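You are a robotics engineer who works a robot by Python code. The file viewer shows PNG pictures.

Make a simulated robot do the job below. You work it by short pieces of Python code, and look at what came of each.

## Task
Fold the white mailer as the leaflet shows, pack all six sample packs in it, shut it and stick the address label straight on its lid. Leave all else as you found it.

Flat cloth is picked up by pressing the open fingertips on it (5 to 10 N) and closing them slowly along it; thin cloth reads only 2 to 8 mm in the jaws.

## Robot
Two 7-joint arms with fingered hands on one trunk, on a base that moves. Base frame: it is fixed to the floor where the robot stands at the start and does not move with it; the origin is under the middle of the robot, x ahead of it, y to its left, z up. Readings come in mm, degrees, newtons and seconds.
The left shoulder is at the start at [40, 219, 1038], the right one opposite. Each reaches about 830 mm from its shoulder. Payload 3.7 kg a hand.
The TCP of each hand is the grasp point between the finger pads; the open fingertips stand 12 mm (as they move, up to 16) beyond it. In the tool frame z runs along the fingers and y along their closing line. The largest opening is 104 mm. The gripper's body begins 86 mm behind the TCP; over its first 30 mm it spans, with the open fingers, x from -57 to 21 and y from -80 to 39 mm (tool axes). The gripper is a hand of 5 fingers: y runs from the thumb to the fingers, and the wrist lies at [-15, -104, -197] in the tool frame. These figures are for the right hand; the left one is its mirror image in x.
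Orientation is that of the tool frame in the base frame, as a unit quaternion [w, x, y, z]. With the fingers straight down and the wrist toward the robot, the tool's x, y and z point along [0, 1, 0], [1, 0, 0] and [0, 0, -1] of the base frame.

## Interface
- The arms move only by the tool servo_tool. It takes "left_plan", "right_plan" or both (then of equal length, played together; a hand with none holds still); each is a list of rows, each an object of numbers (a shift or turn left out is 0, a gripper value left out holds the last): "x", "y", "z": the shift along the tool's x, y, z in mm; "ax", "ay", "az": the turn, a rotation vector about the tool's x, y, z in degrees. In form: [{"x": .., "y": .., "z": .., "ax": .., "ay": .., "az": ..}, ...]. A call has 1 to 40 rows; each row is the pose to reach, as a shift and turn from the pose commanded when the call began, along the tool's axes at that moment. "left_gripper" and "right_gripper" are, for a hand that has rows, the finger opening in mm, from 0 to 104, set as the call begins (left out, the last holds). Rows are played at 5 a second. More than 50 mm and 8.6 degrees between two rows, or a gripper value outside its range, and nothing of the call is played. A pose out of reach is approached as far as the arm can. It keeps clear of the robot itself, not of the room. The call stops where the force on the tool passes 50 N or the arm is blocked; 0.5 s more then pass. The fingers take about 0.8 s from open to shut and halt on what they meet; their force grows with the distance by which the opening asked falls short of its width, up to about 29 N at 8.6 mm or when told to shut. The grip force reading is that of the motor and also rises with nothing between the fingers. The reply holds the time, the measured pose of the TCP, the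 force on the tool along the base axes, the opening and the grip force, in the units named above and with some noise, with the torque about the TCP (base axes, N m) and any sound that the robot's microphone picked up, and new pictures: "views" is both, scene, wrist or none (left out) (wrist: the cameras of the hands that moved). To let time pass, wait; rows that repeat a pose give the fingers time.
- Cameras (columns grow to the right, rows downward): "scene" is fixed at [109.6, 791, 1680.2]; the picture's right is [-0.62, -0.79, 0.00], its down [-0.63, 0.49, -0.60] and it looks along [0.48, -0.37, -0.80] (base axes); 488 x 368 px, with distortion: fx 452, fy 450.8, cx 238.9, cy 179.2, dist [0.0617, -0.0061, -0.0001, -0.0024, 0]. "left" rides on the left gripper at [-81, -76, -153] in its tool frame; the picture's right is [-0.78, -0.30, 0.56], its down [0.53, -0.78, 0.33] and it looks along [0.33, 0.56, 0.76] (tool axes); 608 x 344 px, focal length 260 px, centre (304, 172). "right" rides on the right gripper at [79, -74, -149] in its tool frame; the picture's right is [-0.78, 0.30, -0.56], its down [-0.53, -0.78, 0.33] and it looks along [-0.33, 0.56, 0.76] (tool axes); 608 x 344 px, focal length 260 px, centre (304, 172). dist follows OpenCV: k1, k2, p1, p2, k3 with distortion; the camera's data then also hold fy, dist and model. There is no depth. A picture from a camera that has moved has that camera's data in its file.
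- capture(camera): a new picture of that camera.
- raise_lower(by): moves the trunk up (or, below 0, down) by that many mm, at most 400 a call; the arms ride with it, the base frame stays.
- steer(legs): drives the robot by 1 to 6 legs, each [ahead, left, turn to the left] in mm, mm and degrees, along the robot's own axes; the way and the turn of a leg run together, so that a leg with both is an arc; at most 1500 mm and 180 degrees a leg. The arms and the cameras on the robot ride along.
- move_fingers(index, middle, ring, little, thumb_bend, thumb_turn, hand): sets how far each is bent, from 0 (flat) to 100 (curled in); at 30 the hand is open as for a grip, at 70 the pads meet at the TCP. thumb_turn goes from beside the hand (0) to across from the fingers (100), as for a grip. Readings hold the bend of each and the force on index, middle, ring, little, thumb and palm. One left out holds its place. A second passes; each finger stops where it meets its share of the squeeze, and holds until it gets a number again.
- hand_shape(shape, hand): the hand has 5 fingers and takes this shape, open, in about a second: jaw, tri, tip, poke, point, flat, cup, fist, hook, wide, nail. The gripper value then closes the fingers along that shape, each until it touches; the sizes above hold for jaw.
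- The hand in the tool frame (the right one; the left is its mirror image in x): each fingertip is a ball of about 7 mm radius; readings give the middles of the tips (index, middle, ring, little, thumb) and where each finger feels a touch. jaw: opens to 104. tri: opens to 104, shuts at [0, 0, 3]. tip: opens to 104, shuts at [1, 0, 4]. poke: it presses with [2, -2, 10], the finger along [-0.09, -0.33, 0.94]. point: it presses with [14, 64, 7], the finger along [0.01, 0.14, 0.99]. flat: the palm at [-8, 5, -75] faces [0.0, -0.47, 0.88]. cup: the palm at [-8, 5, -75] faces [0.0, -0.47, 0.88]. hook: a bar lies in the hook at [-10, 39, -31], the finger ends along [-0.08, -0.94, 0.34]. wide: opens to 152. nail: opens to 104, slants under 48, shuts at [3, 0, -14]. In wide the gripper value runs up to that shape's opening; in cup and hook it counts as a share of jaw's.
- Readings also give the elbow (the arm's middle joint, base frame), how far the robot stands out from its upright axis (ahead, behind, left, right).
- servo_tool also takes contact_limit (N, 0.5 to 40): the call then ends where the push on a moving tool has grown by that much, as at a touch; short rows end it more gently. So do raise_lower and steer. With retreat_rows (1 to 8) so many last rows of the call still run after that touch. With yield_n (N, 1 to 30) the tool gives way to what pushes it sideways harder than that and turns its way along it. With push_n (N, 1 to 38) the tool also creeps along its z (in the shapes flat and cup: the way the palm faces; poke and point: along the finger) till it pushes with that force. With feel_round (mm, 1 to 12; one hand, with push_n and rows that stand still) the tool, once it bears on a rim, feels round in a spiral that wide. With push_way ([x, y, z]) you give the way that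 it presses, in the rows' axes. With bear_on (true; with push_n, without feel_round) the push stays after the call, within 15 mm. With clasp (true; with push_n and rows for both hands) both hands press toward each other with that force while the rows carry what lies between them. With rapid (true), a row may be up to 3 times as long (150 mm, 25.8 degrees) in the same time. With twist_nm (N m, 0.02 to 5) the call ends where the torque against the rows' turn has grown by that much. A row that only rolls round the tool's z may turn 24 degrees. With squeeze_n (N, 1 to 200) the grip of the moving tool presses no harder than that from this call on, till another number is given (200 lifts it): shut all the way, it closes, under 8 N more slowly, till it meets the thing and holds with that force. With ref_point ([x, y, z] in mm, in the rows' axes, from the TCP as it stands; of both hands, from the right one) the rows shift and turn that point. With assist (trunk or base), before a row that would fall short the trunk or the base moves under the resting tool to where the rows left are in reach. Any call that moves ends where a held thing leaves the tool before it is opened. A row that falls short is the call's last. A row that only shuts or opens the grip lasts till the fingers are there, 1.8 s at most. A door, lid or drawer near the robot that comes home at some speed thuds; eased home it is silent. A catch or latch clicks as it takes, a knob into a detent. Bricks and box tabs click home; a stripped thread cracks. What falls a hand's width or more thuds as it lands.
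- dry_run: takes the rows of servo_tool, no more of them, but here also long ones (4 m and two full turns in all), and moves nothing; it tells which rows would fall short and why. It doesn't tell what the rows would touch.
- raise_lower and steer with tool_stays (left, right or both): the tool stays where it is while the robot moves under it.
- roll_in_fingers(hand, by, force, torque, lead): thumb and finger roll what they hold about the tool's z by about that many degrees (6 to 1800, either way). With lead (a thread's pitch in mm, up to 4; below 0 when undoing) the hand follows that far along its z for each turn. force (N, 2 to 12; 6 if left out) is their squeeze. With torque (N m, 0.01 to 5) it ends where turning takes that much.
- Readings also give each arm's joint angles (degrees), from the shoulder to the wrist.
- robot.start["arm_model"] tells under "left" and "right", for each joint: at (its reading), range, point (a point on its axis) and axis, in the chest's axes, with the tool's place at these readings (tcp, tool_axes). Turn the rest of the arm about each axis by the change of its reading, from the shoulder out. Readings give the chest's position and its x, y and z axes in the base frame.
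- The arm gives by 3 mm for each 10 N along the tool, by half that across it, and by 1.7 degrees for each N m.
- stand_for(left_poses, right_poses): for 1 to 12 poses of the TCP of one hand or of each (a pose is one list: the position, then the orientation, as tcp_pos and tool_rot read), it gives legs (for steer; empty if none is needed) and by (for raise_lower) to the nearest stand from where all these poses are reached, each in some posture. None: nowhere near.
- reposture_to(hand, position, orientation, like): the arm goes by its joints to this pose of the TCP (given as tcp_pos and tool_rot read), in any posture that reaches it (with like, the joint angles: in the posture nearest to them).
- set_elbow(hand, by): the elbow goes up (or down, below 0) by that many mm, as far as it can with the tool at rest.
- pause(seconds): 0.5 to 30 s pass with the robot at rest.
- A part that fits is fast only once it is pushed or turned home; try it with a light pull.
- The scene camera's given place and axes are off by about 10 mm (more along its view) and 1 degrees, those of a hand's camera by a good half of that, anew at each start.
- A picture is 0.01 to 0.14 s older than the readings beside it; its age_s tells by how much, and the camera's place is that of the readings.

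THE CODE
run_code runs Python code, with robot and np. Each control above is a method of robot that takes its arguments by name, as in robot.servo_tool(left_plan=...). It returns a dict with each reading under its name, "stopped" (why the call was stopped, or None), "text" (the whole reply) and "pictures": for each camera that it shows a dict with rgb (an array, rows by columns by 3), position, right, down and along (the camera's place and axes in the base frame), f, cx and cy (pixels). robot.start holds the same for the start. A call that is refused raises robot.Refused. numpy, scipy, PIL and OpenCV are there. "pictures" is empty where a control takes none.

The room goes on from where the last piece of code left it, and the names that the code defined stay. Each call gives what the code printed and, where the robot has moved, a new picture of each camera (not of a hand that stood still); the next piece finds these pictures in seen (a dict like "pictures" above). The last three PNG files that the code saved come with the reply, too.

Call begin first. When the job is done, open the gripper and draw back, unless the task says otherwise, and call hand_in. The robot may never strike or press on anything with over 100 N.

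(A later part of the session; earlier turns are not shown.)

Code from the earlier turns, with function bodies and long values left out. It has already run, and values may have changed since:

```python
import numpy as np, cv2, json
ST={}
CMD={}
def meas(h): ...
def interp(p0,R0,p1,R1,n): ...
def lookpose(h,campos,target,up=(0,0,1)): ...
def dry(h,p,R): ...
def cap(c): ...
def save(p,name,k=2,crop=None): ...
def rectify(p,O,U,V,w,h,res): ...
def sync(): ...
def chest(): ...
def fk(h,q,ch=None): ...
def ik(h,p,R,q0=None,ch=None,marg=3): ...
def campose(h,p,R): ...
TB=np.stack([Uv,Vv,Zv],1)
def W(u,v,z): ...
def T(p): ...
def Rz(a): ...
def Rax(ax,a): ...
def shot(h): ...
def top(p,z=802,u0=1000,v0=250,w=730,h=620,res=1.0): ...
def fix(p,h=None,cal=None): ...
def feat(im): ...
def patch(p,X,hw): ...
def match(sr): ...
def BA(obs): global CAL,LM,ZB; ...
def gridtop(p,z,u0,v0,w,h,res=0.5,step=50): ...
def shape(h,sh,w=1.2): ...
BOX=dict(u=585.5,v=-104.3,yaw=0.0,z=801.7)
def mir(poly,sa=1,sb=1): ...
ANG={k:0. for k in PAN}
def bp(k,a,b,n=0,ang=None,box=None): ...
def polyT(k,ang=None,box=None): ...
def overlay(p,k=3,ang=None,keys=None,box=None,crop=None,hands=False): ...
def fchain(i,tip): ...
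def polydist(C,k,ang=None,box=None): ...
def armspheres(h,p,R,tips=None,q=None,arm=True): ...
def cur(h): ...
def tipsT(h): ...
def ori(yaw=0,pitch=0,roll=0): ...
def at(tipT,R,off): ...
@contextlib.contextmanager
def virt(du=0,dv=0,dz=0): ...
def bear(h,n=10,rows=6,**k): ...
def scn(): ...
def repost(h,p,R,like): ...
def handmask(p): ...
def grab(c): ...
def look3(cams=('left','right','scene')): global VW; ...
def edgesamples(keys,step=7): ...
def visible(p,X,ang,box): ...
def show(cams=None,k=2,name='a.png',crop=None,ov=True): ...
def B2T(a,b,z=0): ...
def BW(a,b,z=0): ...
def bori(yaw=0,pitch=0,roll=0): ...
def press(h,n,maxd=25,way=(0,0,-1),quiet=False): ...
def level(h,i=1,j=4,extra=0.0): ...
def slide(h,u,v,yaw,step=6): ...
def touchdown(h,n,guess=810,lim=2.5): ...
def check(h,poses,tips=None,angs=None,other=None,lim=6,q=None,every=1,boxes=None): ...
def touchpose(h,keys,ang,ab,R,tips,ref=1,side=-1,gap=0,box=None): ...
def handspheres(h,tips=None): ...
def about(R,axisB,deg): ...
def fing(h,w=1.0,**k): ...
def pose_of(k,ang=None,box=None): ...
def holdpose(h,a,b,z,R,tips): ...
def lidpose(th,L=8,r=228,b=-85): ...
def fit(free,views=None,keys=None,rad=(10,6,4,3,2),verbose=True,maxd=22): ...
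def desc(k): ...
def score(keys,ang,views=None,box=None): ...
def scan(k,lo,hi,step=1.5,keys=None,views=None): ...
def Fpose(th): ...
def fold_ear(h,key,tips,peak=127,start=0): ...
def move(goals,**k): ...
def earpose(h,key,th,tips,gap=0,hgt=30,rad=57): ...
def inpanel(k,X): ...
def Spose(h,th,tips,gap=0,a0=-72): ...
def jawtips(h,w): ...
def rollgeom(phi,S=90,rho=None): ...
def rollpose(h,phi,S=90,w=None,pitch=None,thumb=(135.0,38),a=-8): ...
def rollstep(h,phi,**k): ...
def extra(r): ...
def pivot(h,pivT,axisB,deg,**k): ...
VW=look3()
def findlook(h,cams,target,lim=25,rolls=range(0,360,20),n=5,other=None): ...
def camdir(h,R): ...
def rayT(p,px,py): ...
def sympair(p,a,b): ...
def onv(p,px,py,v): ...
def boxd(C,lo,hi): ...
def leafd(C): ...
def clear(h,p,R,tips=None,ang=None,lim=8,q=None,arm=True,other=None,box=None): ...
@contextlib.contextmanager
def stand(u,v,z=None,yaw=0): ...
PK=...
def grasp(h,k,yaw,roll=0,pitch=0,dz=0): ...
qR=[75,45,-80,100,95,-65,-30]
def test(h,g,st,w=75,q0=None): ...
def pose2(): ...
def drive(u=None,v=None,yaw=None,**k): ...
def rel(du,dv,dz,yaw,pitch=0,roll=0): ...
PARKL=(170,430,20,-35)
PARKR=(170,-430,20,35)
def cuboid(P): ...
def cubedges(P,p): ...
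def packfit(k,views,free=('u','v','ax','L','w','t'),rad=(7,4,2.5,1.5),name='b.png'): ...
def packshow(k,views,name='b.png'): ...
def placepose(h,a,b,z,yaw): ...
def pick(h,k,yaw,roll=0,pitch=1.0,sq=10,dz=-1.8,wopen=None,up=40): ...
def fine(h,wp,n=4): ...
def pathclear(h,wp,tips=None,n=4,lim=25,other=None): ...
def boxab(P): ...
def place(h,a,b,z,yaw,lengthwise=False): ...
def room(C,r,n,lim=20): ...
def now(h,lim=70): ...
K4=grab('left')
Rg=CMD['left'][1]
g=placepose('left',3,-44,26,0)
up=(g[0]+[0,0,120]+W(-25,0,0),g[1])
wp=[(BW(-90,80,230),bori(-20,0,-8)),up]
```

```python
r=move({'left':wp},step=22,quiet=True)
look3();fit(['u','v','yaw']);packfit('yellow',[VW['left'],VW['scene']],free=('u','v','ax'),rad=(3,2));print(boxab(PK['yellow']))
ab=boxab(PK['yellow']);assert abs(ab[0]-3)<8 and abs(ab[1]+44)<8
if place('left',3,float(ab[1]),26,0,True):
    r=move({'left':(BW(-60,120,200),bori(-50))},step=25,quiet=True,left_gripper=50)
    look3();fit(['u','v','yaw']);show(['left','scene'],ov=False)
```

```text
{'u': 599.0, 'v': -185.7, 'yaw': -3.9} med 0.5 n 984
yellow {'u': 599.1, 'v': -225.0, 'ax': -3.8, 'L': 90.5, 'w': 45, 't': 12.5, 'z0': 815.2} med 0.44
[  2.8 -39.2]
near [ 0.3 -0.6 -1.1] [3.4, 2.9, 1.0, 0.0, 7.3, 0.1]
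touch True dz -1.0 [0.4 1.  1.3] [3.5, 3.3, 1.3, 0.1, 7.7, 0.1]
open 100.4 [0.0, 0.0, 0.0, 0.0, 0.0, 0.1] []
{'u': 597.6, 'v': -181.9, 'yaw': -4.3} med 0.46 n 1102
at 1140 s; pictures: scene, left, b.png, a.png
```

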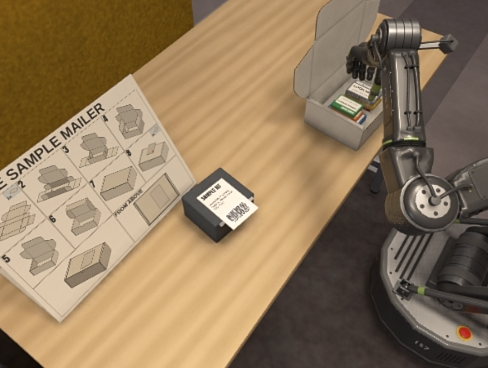

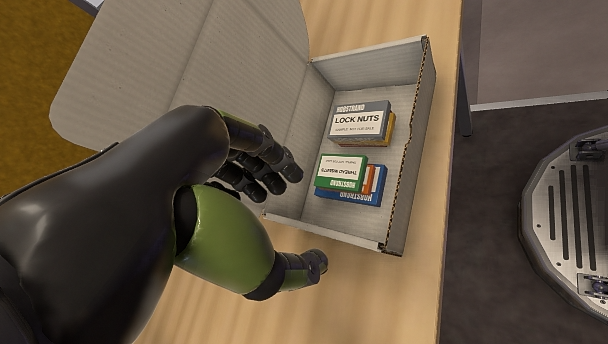

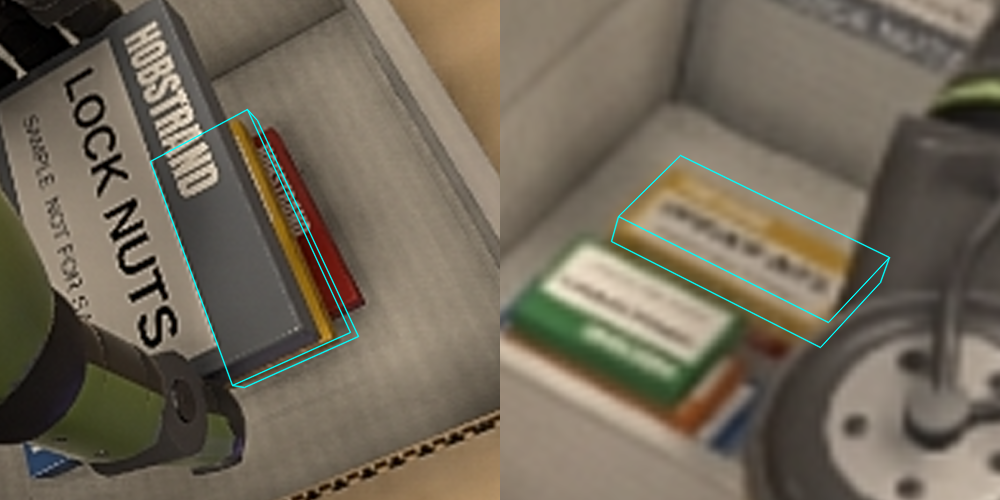

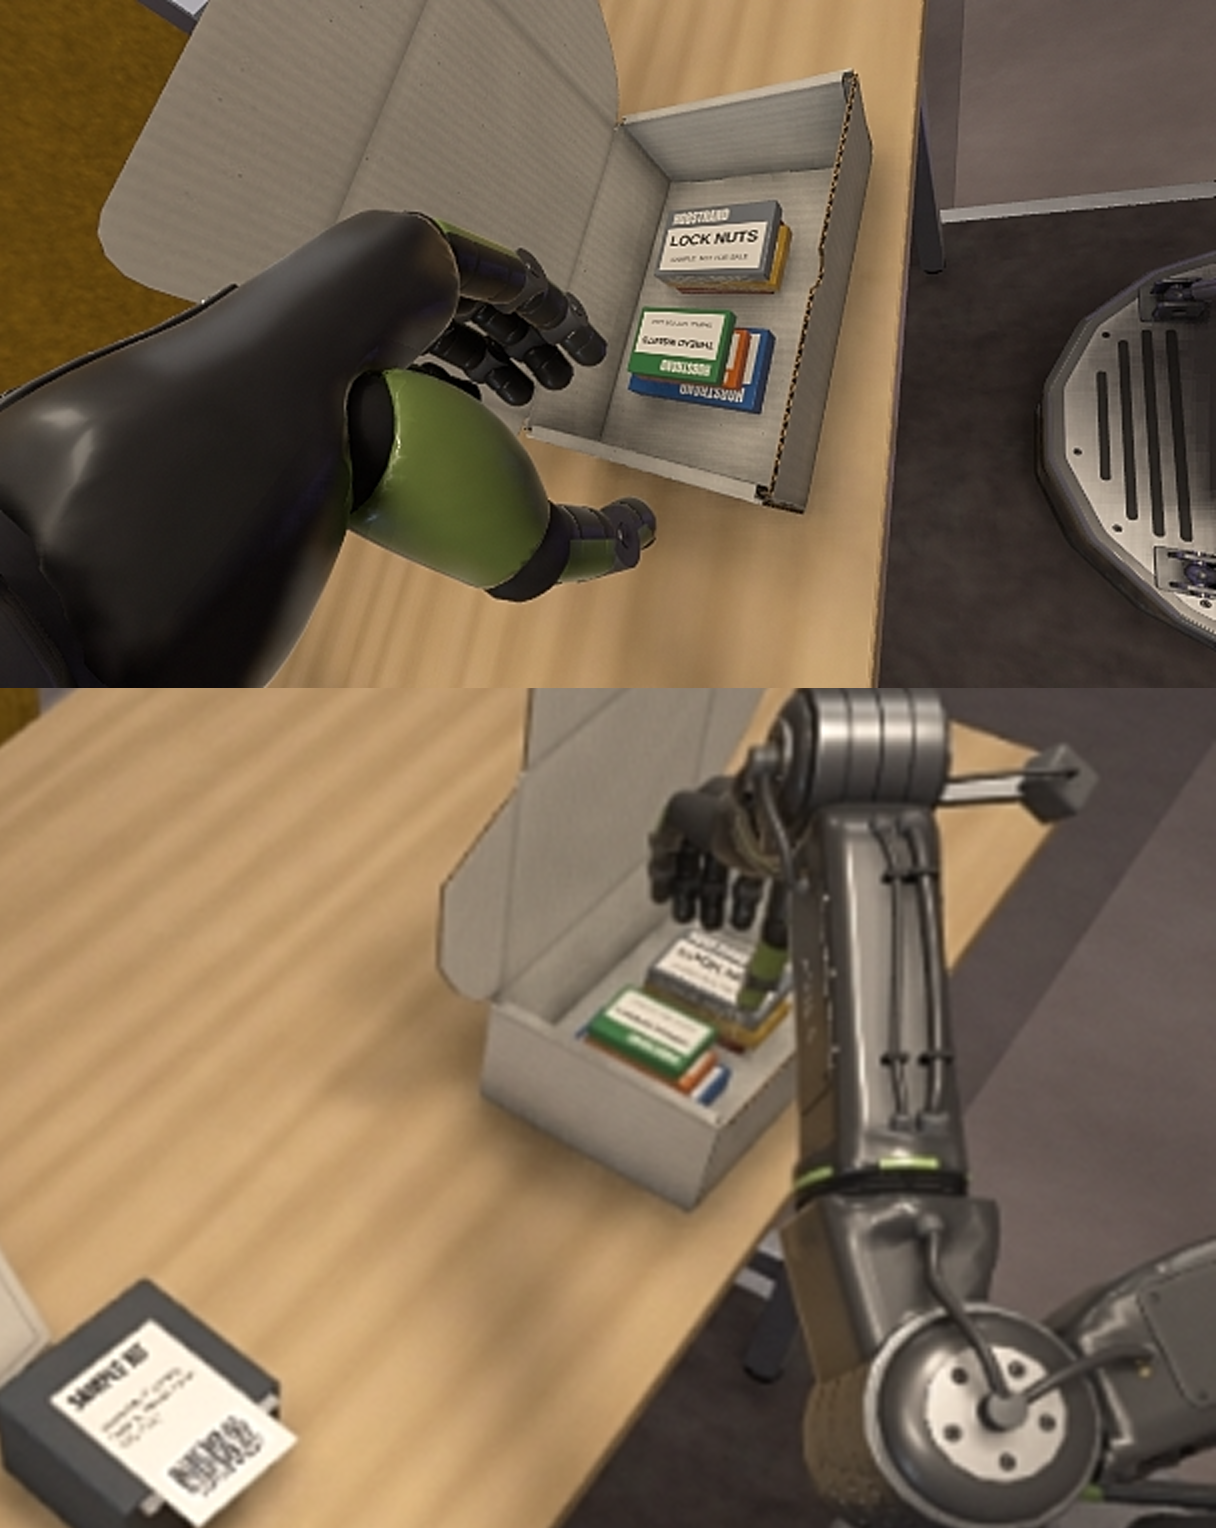

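```python
ANG.update(Dr=2,Dl=0,L=-1,T=0)
def BR(): return TB@Rz(BOX['yaw'])
def lidrot(L):  # rotation (box frame) of the lid from upright
    return Rax([0,1,0],-(ANG['B']+L-90))
def tpose(h,Tang,m,L=-1,rho=58,b=0):
    an={'L':L,'T':Tang};R=bori(0,ANG['B']+L-90+Tang-m)
    return at(bp('T',322.5+rho,b,0,an),R,[0,0,3.5]),an
def dpose(h,D,m,L=-1,psi=40,rho=48,hh=105,rev=False,spin=0):
    sg=1 if h=='left' else -1;k='Dl' if sg>0 else 'Dr'
    y=np.array([-1. if rev else 1.,0,0]);z=np.array([0,-sg*np.cos(np.radians(psi)),-np.sin(np.radians(psi))]);R0=np.stack([np.cross(y,z),y,z],1)
    R=BR()@lidrot(L-spin)@Rz(sg*(D-m))@R0
    an={'L':L,k:D,('Dr' if sg>0 else 'Dl'):D}
    return at(bp(k,163.5+hh,sg*(114.5+rho),0,an),R,[0,0,3.5]),an
def simpath(h,poses,q0,tips=None):
    q=np.array(q0,float);Q=[];p0=None
    for p,R in poses:
        for pp,RR in ([(p,R)] if p0 is None else interp(p0,R0,p,R,2)): q,e,ea=ik(h,pp,RR,q)
        p0,R0=p,R;Q.append(np.r_[q,e,ea])
    return np.array(Q)
print('tuck')
for st in ((110,-250),(110,-150),(60,-100),(110,0),(30,-200)):
    with stand(*st):
        Q=simpath('right',[tpose('right',t,m,b=-10)[0] for t,m in((0,-15),(25,0),(50,5),(75,12),(100,18))],qR)
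        print(st);print(np.round(Q).astype(int))
print('dust')
for psi,rev in ((25,False),(45,False),(65,False),(45,True),(70,True)):
  for st in ((110,-180),(20,-180)):
    with stand(*st):
        seq=((0,-20,-1),(30,0,-1),(60,12,-1),(97,25,-1),(97,25,20),(97,25,42))
        Q=simpath('right',[dpose('right',D,m,L,psi,rev=rev)[0] for D,m,L in seq],qR)
        print(psi,rev,st,[list(map(int,np.round(x[[1,3,4,5,6,7]]))) for x in Q])
```

```text
tuck
(110, -250)
[[ 103    3  -77   75   52  -93   71    0    0]
 [ 102    6  -81   90   43  -96   81    0    0]
 [ 101    6  -92  106   23 -102   96    0    0]
 [  98    3 -106  110    2 -111  106    0    0]
 [  80    4 -108  103  -37 -112   96    0    0]]
(110, -150)
[[  99   19  -73   89   52  -94   66    0    0]
 [  98   23  -75  104   42  -96   76    0    0]
 [  94   25  -85  120   18 -100   88    0    0]
 [  90   24 -100  125  -10 -107   96    0    0]
 [  84   21 -114  118  -38 -112  102    0    0]]
(60, -100)
[[  99   23  -74   80   53  -86   57    0    0]
 [  97   29  -76   97   43  -86   68    0    0]
 [  91   33  -82  115   16  -88   82    0    0]
 [  84   34  -92  121  -14  -91   92    0    0]
 [  77   32 -103  113  -44  -95  103    0    0]]
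(110, 0)
[[ 96  42 -68  98  57 -88  54   0   0]
 [ 93  48 -68 113  47 -87  63   0   0]
 [ 84  54 -72 131  19 -83  76   0   0]
 [ 72  57 -80 136 -17 -82  88   0   0]
 [ 61  55 -89 128 -54 -84 101   0   0]]
(30, -200)
[[ 104    5  -81   59   55  -80   59    0    0]
 [ 103   11  -84   78   45  -82   72    0    0]
 [  99   15  -92   97   20  -86   90    0    0]
 [  94   14 -103  103   -4  -94  102    0    0]
 [  89   10 -116   96  -27 -102  112    0    0]]
dust
25 False (110, -180) [[56, 113, 48, -43, 100, 0], [53, 124, 29, -57, 117, 0], [39, 132, 5, -88, 129, 0], [8, 123, -33, -112, 120, 0], [18, 125, -55, -99, 142, 0], [16, 111, -89, -80, 169, 0]]
25 False (20, -180) [[44, 91, 56, -42, 83, 0], [42, 104, 33, -53, 104, 0], [32, 112, 7, -77, 122, 0], [14, 104, -18, -103, 133, 0], [20, 109, -41, -95, 152, 0], [4, 98, -90, -63, 169, 4]]
45 False (110, -180) [[54, 111, 53, -64, 93, 0], [52, 120, 42, -76, 109, 0], [41, 125, 29, -102, 128, 0], [27, 115, 48, -112, 169, 4], [35, 130, 6, -112, 169, 26], [22, 121, -61, -108, 149, 0]]
45 False (20, -180) [[42, 88, 56, -59, 80, 0], [43, 99, 43, -69, 99, 0], [35, 104, 28, -90, 120, 0], [20, 95, 23, -112, 143, 0], [21, 110, -13, -112, 146, 0], [23, 107, -39, -109, 165, 0]]
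65 False (110, -180) [[46, 105, 55, -83, 85, 0], [44, 111, 50, -93, 100, 0], [34, 112, 45, -112, 120, 0], [22, 101, 68, -112, 156, 0], [27, 120, 48, -112, 169, 20], [10, 125, -56, -112, 121, 0]]
65 False (20, -180) [[36, 80, 58, -73, 75, 0], [36, 88, 51, -82, 91, 0], [29, 90, 45, -98, 112, 0], [15, 77, 47, -112, 134, 0], [21, 102, 37, -112, 161, 0], [16, 109, -33, -112, 138, 0]]
45 True (110, -180) [[27, 40, 120, -112, -144, 0], [38, 65, 122, -97, -127, 0], [47, 89, 117, -76, -105, 0], [50, 108, 91, -58, -66, 0], [59, 128, 63, -41, -61, 0], [58, 135, 22, -26, -60, 0]]
45 True (20, -180) [[14, 8, 137, -109, -162, 34], [14, 8, 137, -107, -155, 7], [11, 5, 132, -102, -143, 30], [6, 5, 118, -89, -122, 67], [9, 5, 106, -89, -146, 116], [28, 117, 56, -45, -111, 0]]
70 True (110, -180) [[14, 25, 161, -112, -148, 5], [24, 47, 161, -97, -134, 0], [33, 69, 161, -75, -116, 0], [34, 87, 160, -49, -92, 0], [39, 115, 142, -16, -88, 0], [59, 134, 35, -32, -19, 0]]
70 True (20, -180) [[8, 8, 131, -112, -151, 51], [8, 8, 132, -111, -141, 29], [7, 8, 133, -105, -125, 1], [3, 5, 129, -96, -104, 26], [3, 5, 117, -92, -116, 82], [6, 5, 105, -87, -139, 133]]
at 1140 s; pictures: none, as the robot has not moved
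```

```python
seq=((0,-8),(35,0),(70,6),(102,12))
res=[]
for psi,rev in ((35,False),(50,False),(50,True),(75,True)):
  for st in ((150,-330),(220,-300),(110,-180),(30,-180),(110,-50),(30,-50),(110,60)):
    with stand(*st):
        ps=[dpose('right',D,m,-1,psi,rev=rev) for D,m in seq]
        Q=simpath('right',[x[0] for x in ps],qR)
        if Q[:,7].max()>1: continue
        cl={}
        for (pz,an),q in zip(ps,Q):
            for k,v in clear('right',*pz,jawtips('right',4),{**an,'Dl':0},q=q[:7],lim=12).items():
                if k!='Dr' and(k not in cl or v[0]<cl[k][0]): cl[k]=v
        print(psi,rev,st,'j2',Q[:,1].min().round(),'j4',Q[:,3].min().round(),Q[:,3].max().round(),'j5',Q[:,4].min().round(),Q[:,4].max().round(),'j6',Q[:,5].min().round(),Q[:,5].max().round(),'j7',Q[:,6].min().round(),Q[:,6].max().round(),cl)
```

```text
35 False (30, -50) j2 35.0 j4 69.0 113.0 j5 24.0 115.0 j6 -112.0 -43.0 j7 29.0 167.0 {}
35 False (110, 60) j2 59.0 j4 72.0 126.0 j5 24.0 131.0 j6 -112.0 -30.0 j7 12.0 159.0 {}
50 False (30, -180) j2 10.0 j4 79.0 101.0 j5 33.0 75.0 j6 -112.0 -54.0 j7 62.0 168.0 {}
50 False (30, -50) j2 32.0 j4 71.0 105.0 j5 39.0 97.0 j6 -112.0 -52.0 j7 37.0 157.0 {}
50 False (110, 60) j2 56.0 j4 76.0 119.0 j5 43.0 110.0 j6 -112.0 -51.0 j7 23.0 154.0 {}
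50 True (150, -330) j2 13.0 j4 46.0 113.0 j5 53.0 119.0 j6 -108.0 -63.0 j7 -135.0 -14.0 {}
50 True (220, -300) j2 27.0 j4 76.0 130.0 j5 52.0 124.0 j6 -102.0 -64.0 j7 -122.0 -6.0 {}
75 True (220, -300) j2 17.0 j4 65.0 113.0 j5 88.0 123.0 j6 -112.0 -66.0 j7 -112.0 -7.0 {'L': (2.4, 'little3'), 'T': (7.6, 'little2')}
at 1140 s; pictures: none, as the robot has not moved
```

```python
gl=rel(*PARKL);pathclear('left',[gl]);r=move({'left':gl},quiet=True)
with stand(200,-335,None,-4):
    Q=simpath('right',[dpose('right',D,m,-1,50,rev=True)[0] for D,m in seq],qR);print(np.round(Q))
drive(200,-335,-4)
pz,an=dpose('right',0,-8,-1,50,rev=True);pre=(pz[0]-pz[1][:,2]*75,pz[1])
wp=[(W(560,-640,1090),ori(100,10)),(W(660,-520,1080),ori(140,0,-25)),pre]
pathclear('right',wp+[pz],jawtips('right',40),lim=20)
```

```text
left [  92.  122.  -43.  115.  134. -100.  -23.] elbow [  -3.9  245.5 1127.7] {}
[[  78.   14.  -57.   62.  121. -103. -127.    0.    0.]
 [  71.   26.  -56.   94.  111.  -77.  -94.    0.    0.]
 [  72.   28.  -59.  114.   81.  -65.  -47.    0.    0.]
 [  74.   16.  -64.  119.   51.  -79.   -9.    0.    0.]]
drive [ 201.  -334.4   -3.9] z 1112.9 None []
right [  78.   15.  -59.   63.  122. -102. -127.] elbow [ 527.4 -641.9 1060. ] {'Dr': (15.9, 'ring3')}
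at 1146 s; pictures: scene, right, left
```

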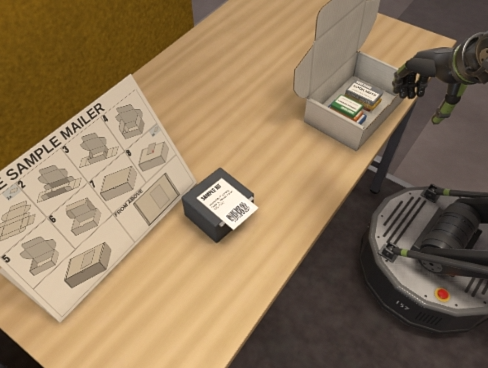

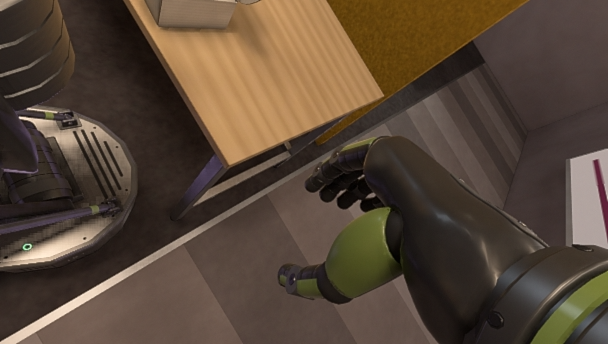

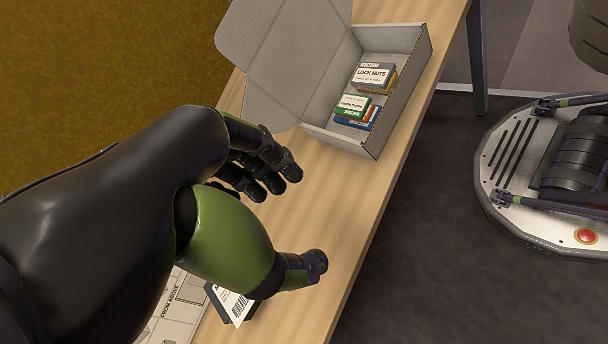

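```python
r=move({'right':wp[:1]},step=25,quiet=True,right_gripper=40);V1=grab('right')
r=move({'right':wp[1:]},step=25);print(ST['right_joint angles'])
look3();VW['r2']=V1
fit(['u','v','yaw']);fit(['u','v','yaw','B','L','T','Dr','Dl','F'],rad=(5,3,2));show(['right','r2','left'])
```

```text
right: p=[754.7, -198.4, 1050.0] F=[-0.4, 0.1, -0.1] w=40.5 ff=[0.0, 0.0, 0.0, 0.0, 0.0, 0.0]
  >right joints allow a turn about the tool's z of: [120.0, -60.0]
[83.7, 20.6, -56.0, 65.0, 127.9, -108.4, -123.0]
{'u': 599.6, 'v': -186.7, 'yaw': -4.7} med 0.5 n 1981
{'u': 598.6, 'v': -186.1, 'yaw': -5.1, 'B': 84.1, 'L': 4.4, 'T': -3.9, 'Dr': 1.0, 'Dl': 2.2, 'F': 87.9} med 0.49 n 2001
at 1152 s; pictures: scene, right
```

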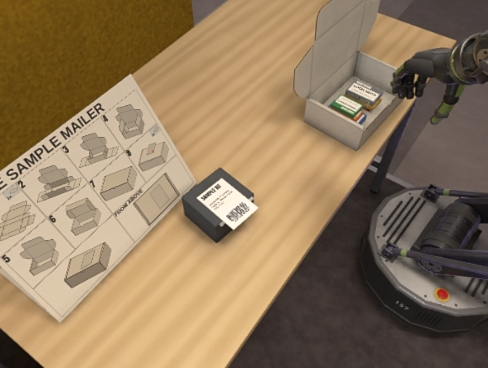

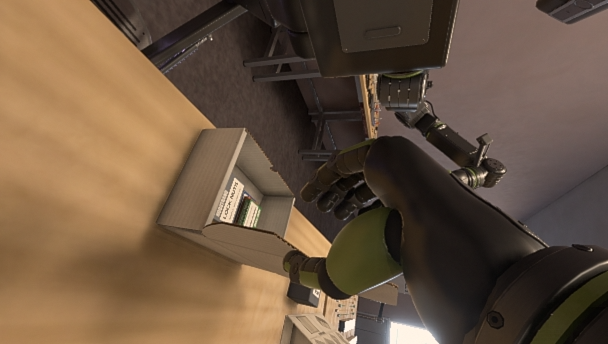

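View /workdir/runs/start0/a.png

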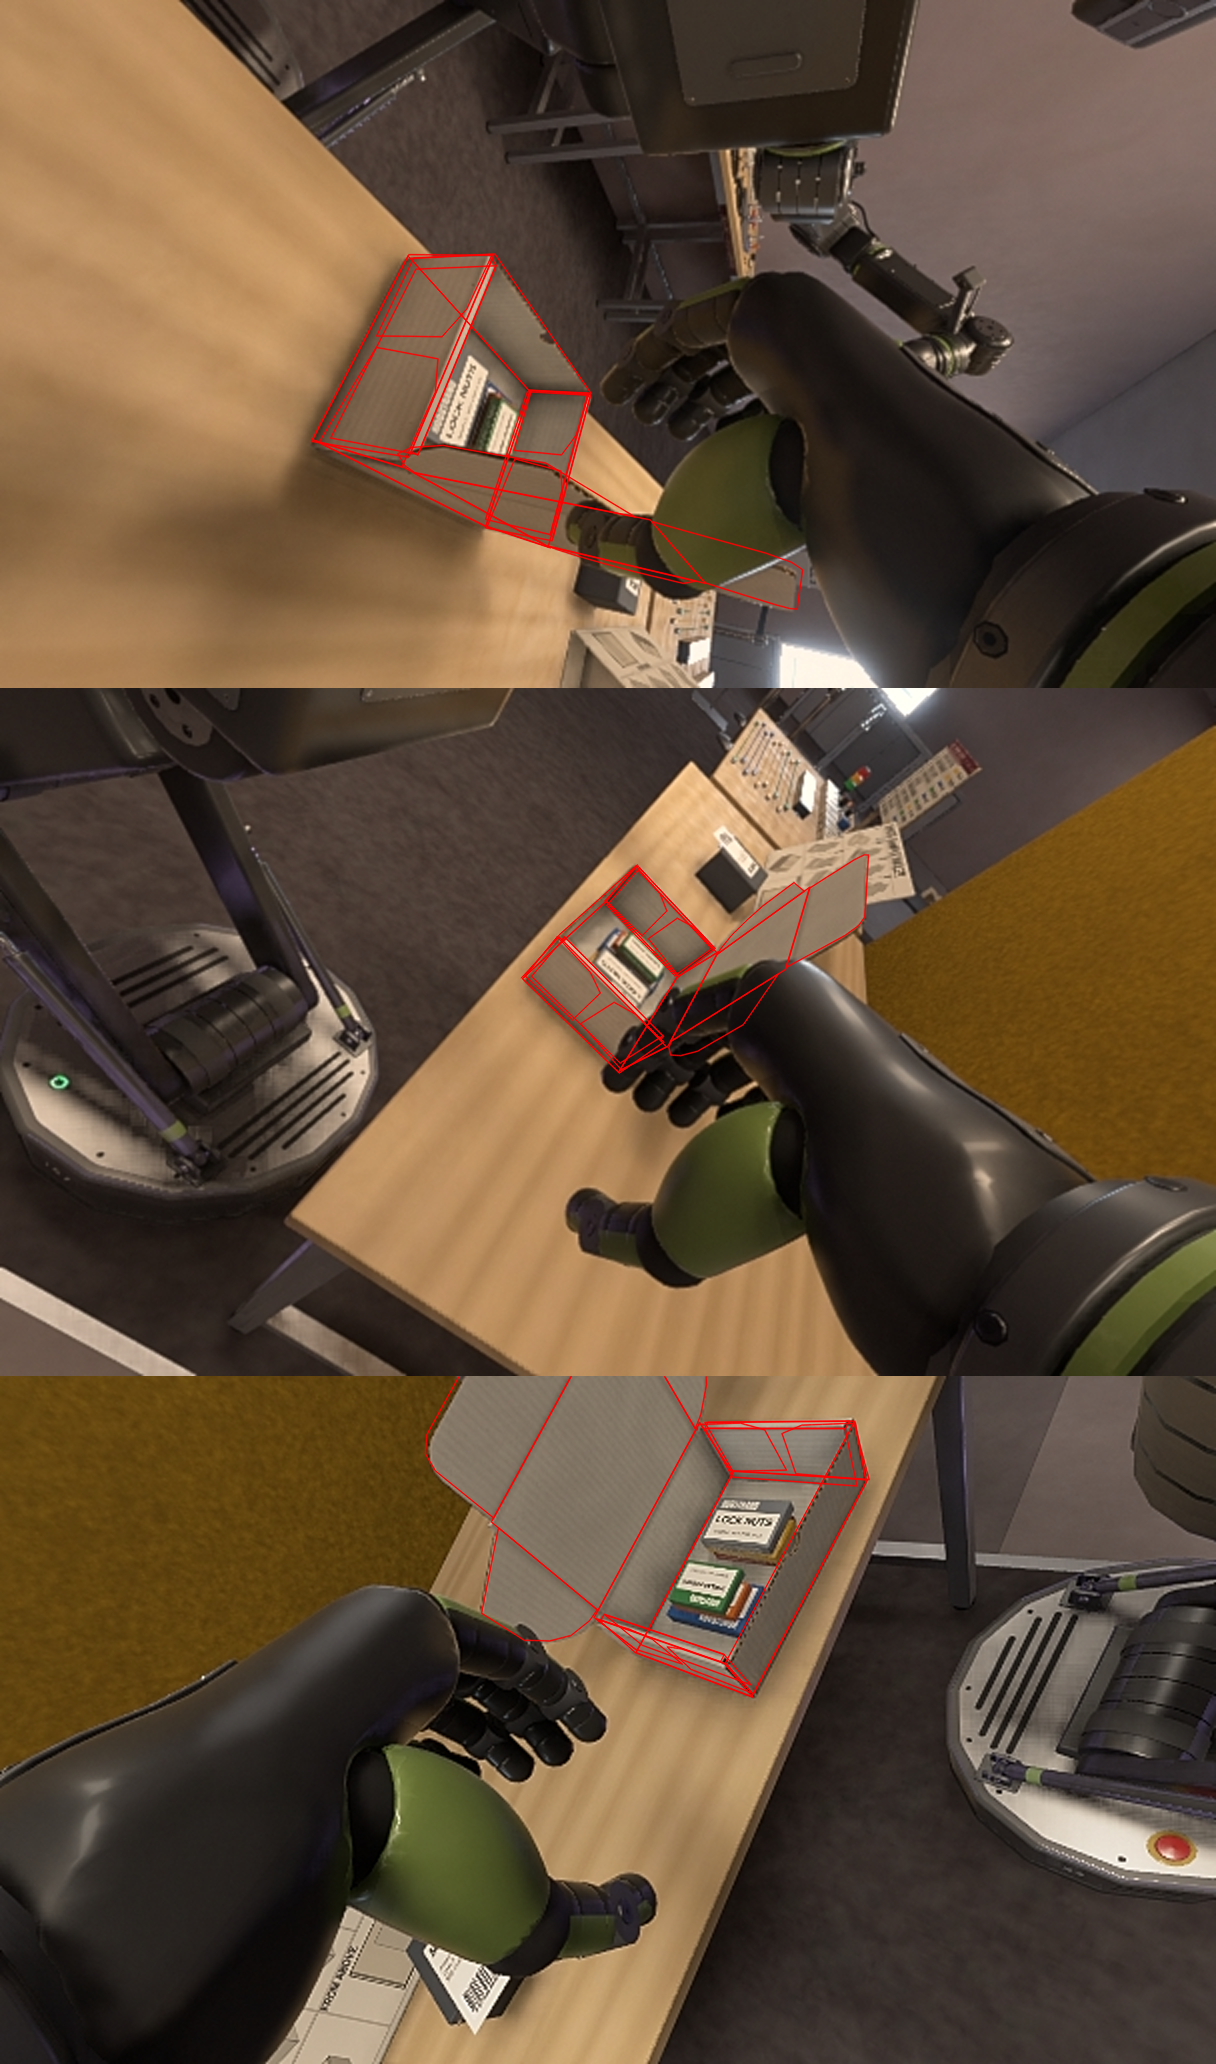

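```python
L0=ANG['L']
def dstep(h,D,m,step=4,**k):
    pz,an=dpose(h,D,m,L0,50,rev=True)
    r=move({h:pz},step=step,astep=4,quiet=True,**k)
    print(D,'w',r[h+'_width'],T(r[h+'_ft_force']),'Mz',r[h+'_wrist_torque'][2],r[h+'_finger forces'],r.get('stopped'));return r
pz,an=dpose('right',ANG['Dr'],-6,L0,50,rev=True)
r=move({'right':(pz[0]-pz[1][:,2]*50,pz[1])},step=10,quiet=True)
r=dstep('right',ANG['Dr'],-6,step=5,contact_limit=3)
if not r.get('stopped'):
    r=move({'right':(None,None)},hold=10,quiet=True,right_gripper=0,squeeze_n=20);print(r['right_width'],r['right_finger forces'],T(r['right_ft_force']))
    for D,m in((10,-6),(20,-5),(32,-4),(45,-3)): r=dstep('right',D,m)
    ANG['Dr']=45
    look3();fit(['u','v','yaw','B','L','Dr'],rad=(6,4,2));show()
```

```text
0.9504126761055327 w 40.5 [-0.5  0.5  0.3] Mz 0.02 [0.1, 0.0, 0.0, 0.0, 0.0, 0.0] None
0.2 [13.9, 4.4, 1.5, 0.5, 20.1, 0.0] [0.7 2.4 2.5]
10 w 0.2 [0.  1.5 0.8] Mz 0.02 [12.5, 5.3, 1.8, 1.0, 20.4, 0.1] None
20 w 0.2 [ 0.4 -0.3  2.5] Mz 0.13 [11.2, 5.9, 2.3, 1.6, 21.0, 0.2] None
32 w 0.2 [0.6 0.6 3.6] Mz 0.14 [10.5, 6.0, 2.8, 2.4, 21.2, 0.0] None
45 w 0.2 [-0.5 -0.5  4. ] Mz 0.12 [10.7, 5.7, 2.7, 2.8, 21.2, 0.1] None
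{'u': 598.4, 'v': -182.0, 'yaw': -4.9, 'B': 86.1, 'L': 0.2, 'Dr': 40.5} med 0.39 n 1590
at 1165 s; pictures: scene, right
```

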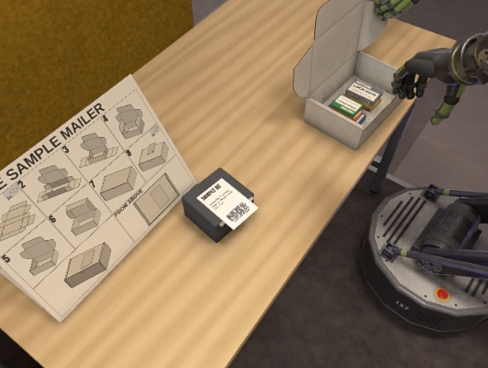

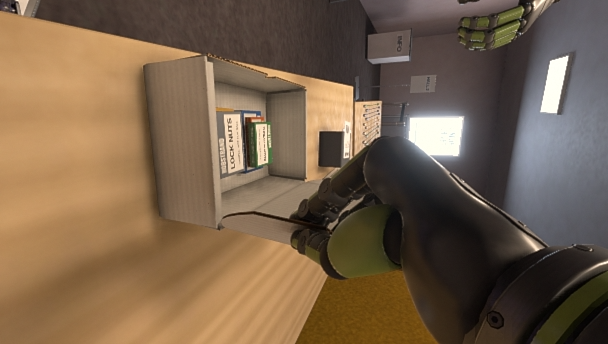

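```python
def turnabout(h,P0,P1,deg,n=None,**k):
    ax=TB@(np.array(P1)-np.array(P0));ax/=np.linalg.norm(ax);c=TB@np.array(P0);p,R=CMD[h];n=n or max(1,int(abs(deg)/4))
    wp=[(c+Rax(ax,deg*(i+1)/n)@(p-c),Rax(ax,deg*(i+1)/n)@R) for i in range(n)]
    r=move({h:wp},step=8,astep=5,quiet=True,**k)
    if not r.get('stopped'): CMD[h]=wp[-1]
    print('turn',deg,'w',r[h+'_width'],T(r[h+'_ft_force']),T(np.array(r[h+'_wrist_torque'])*100),r[h+'_finger forces'],r.get('stopped'));return r
crR=lambda:(bp('L',165,-114.5),bp('L',314,-114.5));crL=lambda:(bp('L',165,114.5),bp('L',314,114.5))
for i in range(3): r=turnabout('right',*crR(),-17)
ANG['Dr']=91
look3();fit(['u','v','yaw','B','L','Dr'],rad=(6,4,2));show();print(ST['right_joint angles'])
```

```text
turn -17 w 0.2 [0.5 0.8 3.4] [ -9.7 -11.8  14. ] [11.2, 6.9, 3.3, 2.8, 22.6, 0.1] None
turn -17 w 0.2 [-0.9  0.9  3. ] [-11.3 -10.3  15. ] [12.2, 6.3, 2.9, 2.1, 22.4, 0.0] None
turn -17 w 0.2 [0.5 0.1 3.1] [-11.3 -10.3  12. ] [14.2, 5.4, 3.1, 2.1, 23.6, 0.1] None
{'u': 599.4, 'v': -183.5, 'yaw': -4.5, 'B': 87.0, 'L': -0.4, 'Dr': 89.9} med 0.48 n 1527
[84.2, 16.3, -73.5, 121.1, 48.7, -82.2, 7.6]
at 1169 s; pictures: scene, right
```

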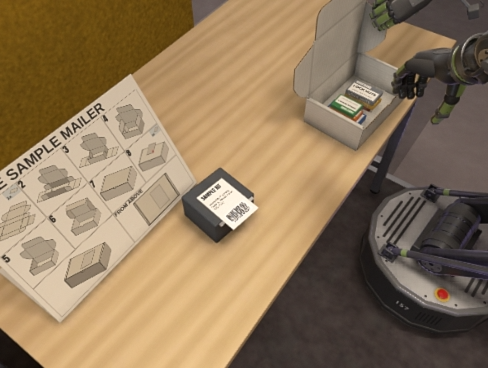

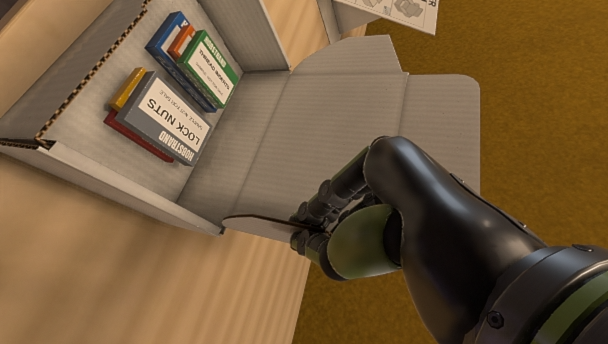

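```python
r=turnabout('right',*crR(),-14,hold=2)
r=turnabout('right',*crR(),20);r=turnabout('right',*crR(),20,hold=2)
r=move({'right':(None,None)},hold=6,quiet=True,right_gripper=36,squeeze_n=200);print(r['right_finger forces'])
p,R=CMD['right'];r=move({'right':(p-R[:,2]*80,R)},step=12,quiet=True)
ANG['Dr']=68
look3();scan('Dr',45,90);fit(['u','v','yaw','B','L','Dr','T'],rad=(6,4,2));show()
```

```text
turn -14 w 0.2 [-1.   2.   1.9] [-14.3   1.   17. ] [12.4, 7.1, 2.1, 2.7, 22.2, 0.0] None
turn 20 w 0.2 [-1.6  1.8  2.1] [-5.4 -0.5 13. ] [11.8, 6.9, 2.2, 0.6, 20.4, 0.0] None
turn 20 w 0.2 [-1.   1.2  3.1] [-1.8  4.7 10. ] [12.3, 7.6, 1.9, 0.8, 19.9, 0.0] None
[0.0, 0.1, 0.1, 0.0, 0.0, 0.0]
Dr -> 64.5 [(64.5, 300), (54.0, 213)]
{'u': 600.4, 'v': -188.1, 'yaw': -6.2, 'B': 84.1, 'L': 1.7, 'Dr': 69.2, 'T': -2.6} med 0.46 n 1659
at 1179 s; pictures: scene, right
```

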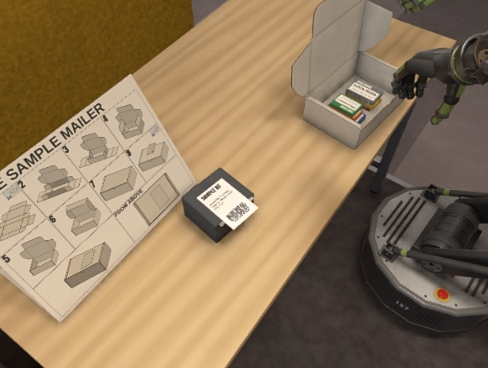

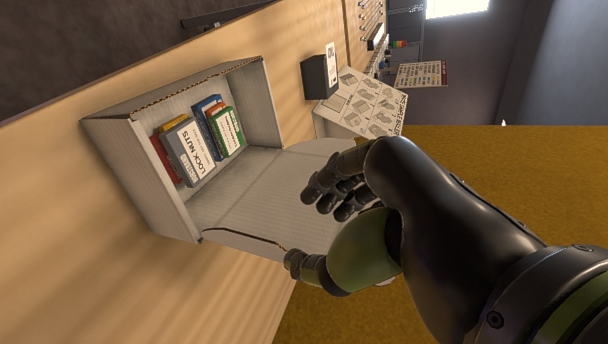

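```python
gr=rel(*PARKR);wp=[(W(560,-560,1100),ori(80,10)),gr];pathclear('right',wp)
r=move({'right':wp},quiet=True,right_gripper=40)
c=B2T(-385,182,0);drive(float(c[0]),float(c[1]),BOX['yaw'])
L0=ANG['L']
pz,an=dpose('left',0,-8,L0,50,rev=True);pre=(pz[0]-pz[1][:,2]*75,pz[1])
wp=[(BW(0,455,290),bori(-100,10)),(BW(90,328,280),bori(-140,0,25)),pre]
wz=pathclear('left',wp+[pz],jawtips('left',40),lim=20)
if 'SHORT' not in wz:
    r=move({'left':wp[:1]},step=25,quiet=True,left_gripper=40);V1=grab('left')
    r=move({'left':wp[1:]},step=25);print(ST['left_joint angles'])
    look3();VW['r2']=V1
    fit(['u','v','yaw']);fit(['u','v','yaw','B','L','T','Dr','Dl'],rad=(5,3,2));show(['left','r2','right'])
```

```text
right [  92.  122.  -43.  116.  134. -100.  -23.] elbow [  54.  -821.3 1118.8] {}
drive [237.1  30.6  -6. ] z 1106.0 None []
left [  79.   12.  -56.   58.  121. -106. -128.] elbow [ 612.3  262.1 1056.5] {'Dl': (15.8, 'ring3')}
left: p=[686.2, 213.1, 1049.5] F=[-0.3, -0.3, -0.1] w=40.4 ff=[0.1, 0.0, 0.1, 0.1, 0.0, 0.0]
  >left joints allow a turn about the tool's z of: [50.0, -120.0]
[85.1, 18.6, -57.7, 59.5, 129.1, -110.0, -125.5]
{'u': 598.6, 'v': -185.5, 'yaw': -5.4} med 0.5 n 2221
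{'u': 598.8, 'v': -185.6, 'yaw': -5.3, 'B': 85.2, 'L': 0.4, 'T': 0.9, 'Dr': 70.5, 'Dl': 0.5} med 0.49 n 2232
at 1193 s; pictures: scene, right, left
```

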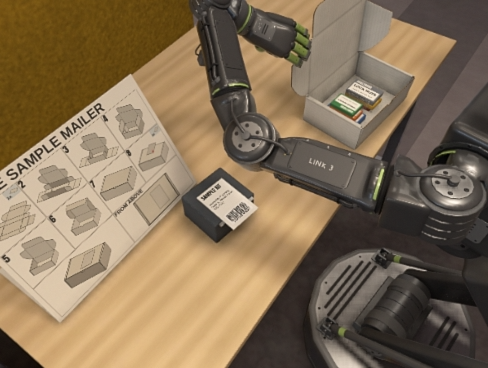

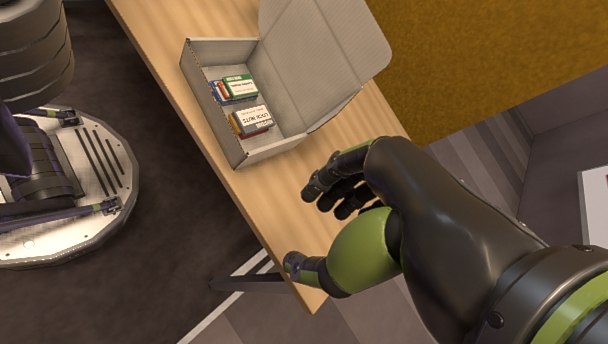

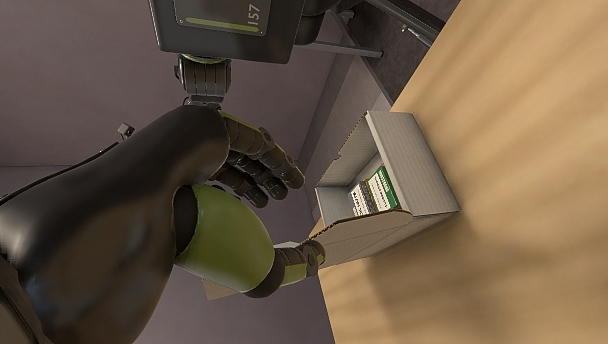

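```python
L0=ANG['L']
pz,an=dpose('left',ANG['Dl'],-6,L0,50,rev=True)
r=move({'left':(pz[0]-pz[1][:,2]*50,pz[1])},step=10,quiet=True)
r=dstep('left',ANG['Dl'],-6,step=5,contact_limit=3)
if not r.get('stopped'):
    r=move({'left':(None,None)},hold=10,quiet=True,left_gripper=0,squeeze_n=20);print(r['left_width'],r['left_finger forces'],T(r['left_ft_force']))
    for D,m in((10,-6),(20,-5),(32,-4),(45,-3)): r=dstep('left',D,m)
    ANG['Dl']=41
    look3();fit(['u','v','yaw','B','L','Dl'],rad=(6,4,2))
    for i in range(3): r=turnabout('left',*crL(),17)
    ANG['Dl']=90
    look3();fit(['u','v','yaw','B','L','Dl'],rad=(6,4,2));show()
```

```text
0.5473570364937299 w 40.4 [-0.2 -0.2  0.2] Mz -0.02 [0.0, 0.1, 0.1, 0.1, 0.1, 0.1] None
0.1 [12.4, 3.0, 2.4, 1.5, 19.3, 0.0] [-0.1 -2.1  0.7]
10 w 0.1 [-1.5 -0.4 -3.1] Mz -0.13 [12.2, 3.4, 2.9, 1.5, 19.6, 0.0] None
20 w 0.1 [-0.   1.3 -2. ] Mz -0.15 [12.4, 3.0, 2.4, 1.9, 19.8, 0.0] None
32 w 0.1 [ 0.2  0.8 -1.1] Mz -0.12 [12.4, 2.3, 2.7, 2.2, 19.9, 0.1] None
45 w 0.1 [-0.   1.3 -2.2] Mz -0.11 [10.1, 2.4, 2.9, 1.9, 18.4, 0.1] None
{'u': 593.5, 'v': -188.6, 'yaw': -2.6, 'B': 85.0, 'L': -4.4, 'Dl': 42.3} med 0.49 n 1808
turn 17 w 0.1 [-0.8 -0.1 -0.5] [ 8.4 -3.5 -9. ] [10.2, 2.6, 3.1, 2.5, 18.0, 0.0] None
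turn 17 w 0.1 [ 0.2  0.1 -0.8] [ 5.3 -6.8 -9. ] [10.1, 2.3, 3.1, 3.2, 17.8, 0.0] None
turn 17 w 0.1 [-0.8  0.8  1. ] [ 10.1  -8.1 -10. ] [10.5, 2.0, 3.1, 3.7, 18.4, 0.0] None
{'u': 593.6, 'v': -187.8, 'yaw': -2.8, 'B': 88.1, 'L': -9.1, 'Dl': 92.2} med 0.5 n 1110
at 1209 s; pictures: scene, left
```

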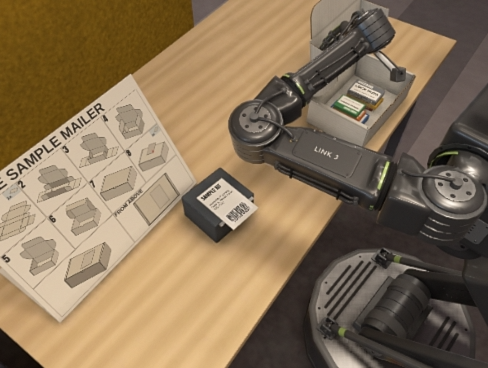

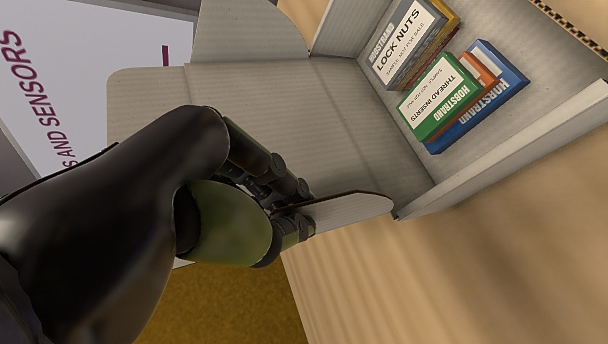

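```python
r=turnabout('left',*crL(),12,hold=2)
r=turnabout('left',*crL(),-20);r=turnabout('left',*crL(),-20,hold=2)
r=move({'left':(None,None)},hold=6,quiet=True,left_gripper=36,squeeze_n=200);print(r['left_finger forces'])
p,R=CMD['left'];r=move({'left':(p-R[:,2]*80,R)},step=12,quiet=True)
ANG.update(Dl=68,L=-3)
look3();fit(['u','v','yaw','B','L','T']);scan('Dl',45,90);fit(['u','v','yaw','B','L','Dl','Dr','T'],rad=(6,4,2));show()
for st in ((110,0,None,0),(80,-40,None,0),(110,20,None,-5)):
    with stand(*st):
        ps=[tpose('right',t,m,L=ANG['L'],b=0) for t,m in((0,-12),(25,-5),(50,3),(75,10),(102,16))]
        Q=simpath('right',[x[0] for x in ps],qR)
        print(st);print(np.round(Q).astype(int))
        print([clear('right',*pz,jawtips('right',3),an,q=q[:7],lim=15) for (pz,an),q in zip(ps,Q)])
```

```text
turn 12 w 0.1 [-1.2 -0.7  0.1] [ 12.1  -1.4 -15. ] [10.3, 3.1, 3.1, 3.6, 18.4, 0.0] None
turn -20 w 0.1 [-0.2 -0.3 -1. ] [  4.4   0.8 -13. ] [11.0, 3.5, 2.5, 2.6, 17.6, 0.0] None
turn -20 w 0.1 [-0.5  0.5  0.3] [ 1.5 -5.6 -3. ] [11.7, 3.2, 1.1, 2.0, 17.0, 0.0] None
[0.0, 0.1, 0.1, 0.1, 0.0, 0.0]
{'u': 593.6, 'v': -186.9, 'yaw': -1.9, 'B': 83.1, 'L': 1.6, 'T': 5.4} med 0.49 n 1540
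Dl -> 69.0 [(69.0, 459), (66.0, 450), (52.5, 322)]
{'u': 593.6, 'v': -186.8, 'yaw': -2.0, 'B': 83.3, 'L': 1.1, 'Dl': 68.8, 'Dr': 70.3, 'T': 6.3} med 0.48 n 1539
(110, 0, None, 0)
[[100  38 -72  89  64 -87  49   0   0]
 [ 95  48 -72 112  46 -81  63   0   0]
 [ 87  54 -75 128  21 -79  76   0   0]
 [ 75  57 -82 135 -15 -78  89   0   0]
 [ 63  54 -91 126 -56 -82 105   0   0]]
[{'T': (-1.0, 'little3')}, {'T': (0.7, 'thumb3')}, {'T': (0.7, 'middle3')}, {'T': (0.5, 'middle3')}, {'T': (0.2, 'index3')}]
(80, -40, None, 0)
[[102  30 -75  79  63 -84  49   0   0]
 [ 97  40 -76 104  44 -80  65   0   0]
 [ 90  45 -80 120  19 -80  78   0   0]
 [ 80  47 -87 127 -14 -81  90   0   0]
 [ 70  45 -96 119 -52 -85 105   0   0]]
[{'T': (-1.0, 'little3')}, {'T': (0.7, 'thumb3')}, {'T': (0.7, 'middle3')}, {'T': (0.5, 'middle3')}, {'T': (0.2, 'index3')}]
(110, 20, None, -5)
[[101  34 -74  84  65 -83  45   0   0]
 [ 96  44 -74 108  47 -77  60   0   0]
 [ 87  51 -75 124  21 -73  74   0   0]
 [ 74  54 -80 131 -15 -72  88   0   0]
 [ 61  52 -87 122 -57 -75 107   0   0]]
[{'T': (-1.0, 'little3')}, {'T': (0.7, 'thumb3')}, {'T': (0.7, 'middle3')}, {'T': (0.5, 'middle3')}, {'T': (0.2, 'index3')}]
at 1218 s; pictures: scene, left
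```

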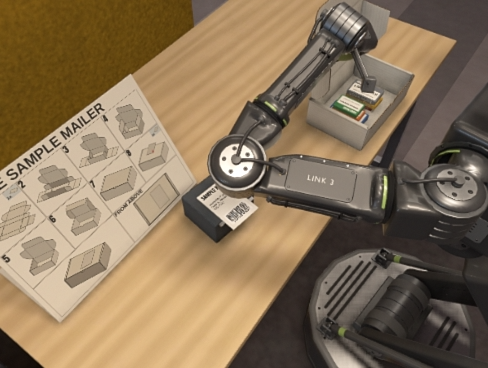

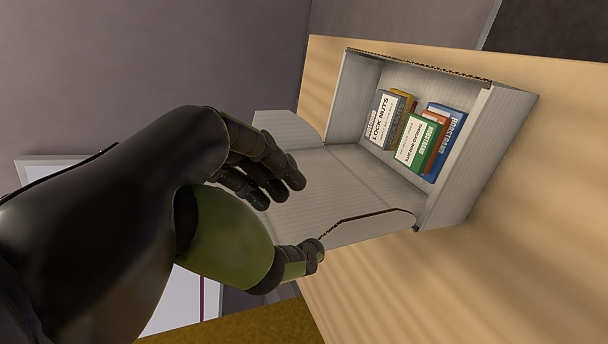

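```python
wp=[(BW(-60,330,260),bori(-80,15))];pathclear('left',wp);r=move({'left':wp},quiet=True)
drive(100,-10,-2)
gl=(BW(20,330,190),bori(-72,35));pathclear('left',[gl],lim=30)
r=move({'left':gl},quiet=True)
pz,an=tpose('right',ANG['T'],-12,L=ANG['L'],rho=50,b=5);pre=(pz[0]-pz[1][:,2]*65,pz[1])
wp=[(BW(-60,-200,360),bori(15,12)),pre]
wz=pathclear('right',wp+[pz],jawtips('right',40),lim=20,other=cur('left'))
if 'SHORT' not in wz:
    r=move({'right':wp},step=25);print(ST['right_joint angles'])
    look3();fit(['u','v','yaw']);fit(['u','v','yaw','B','L','T','Dr','Dl'],rad=(5,3,2));show()
```

```text
left [ 80.  78. -51. 135. 125. -61. -17.] elbow [ 412.7  537.5 1112.4] {}
drive [102.3 -12.2  -2.2] z 1110.9 None []
left [ 59.  57. -49.  91. 130. -55. -58.] elbow [ 324.   455.9 1028.2] {}
right [ 91.  34. -62.  94.  51. -89.  50.] elbow [ 401.9 -404.4 1123.7] {'T': (14.3, 'index3')}
right: p=[710.7, 15.7, 1157.0] F=[-0.1, -0.4, 0.6] w=38.1 ff=[0.0, 0.0, 0.1, 0.1, 0.0, 0.0]
  >right joints allow a turn about the tool's z of: [110.0, -110.0]
[92.5, 29.5, -52.3, 91.4, 50.0, -98.2, 44.8]
{'u': 594.6, 'v': -184.6, 'yaw': -2.6} med 0.44 n 1475
{'u': 594.6, 'v': -184.6, 'yaw': -2.6, 'B': 85.1, 'L': -1.7, 'T': 2.5, 'Dr': 64.2, 'Dl': 66.8} med 0.43 n 1524
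at 1231 s; pictures: scene, right, left
```

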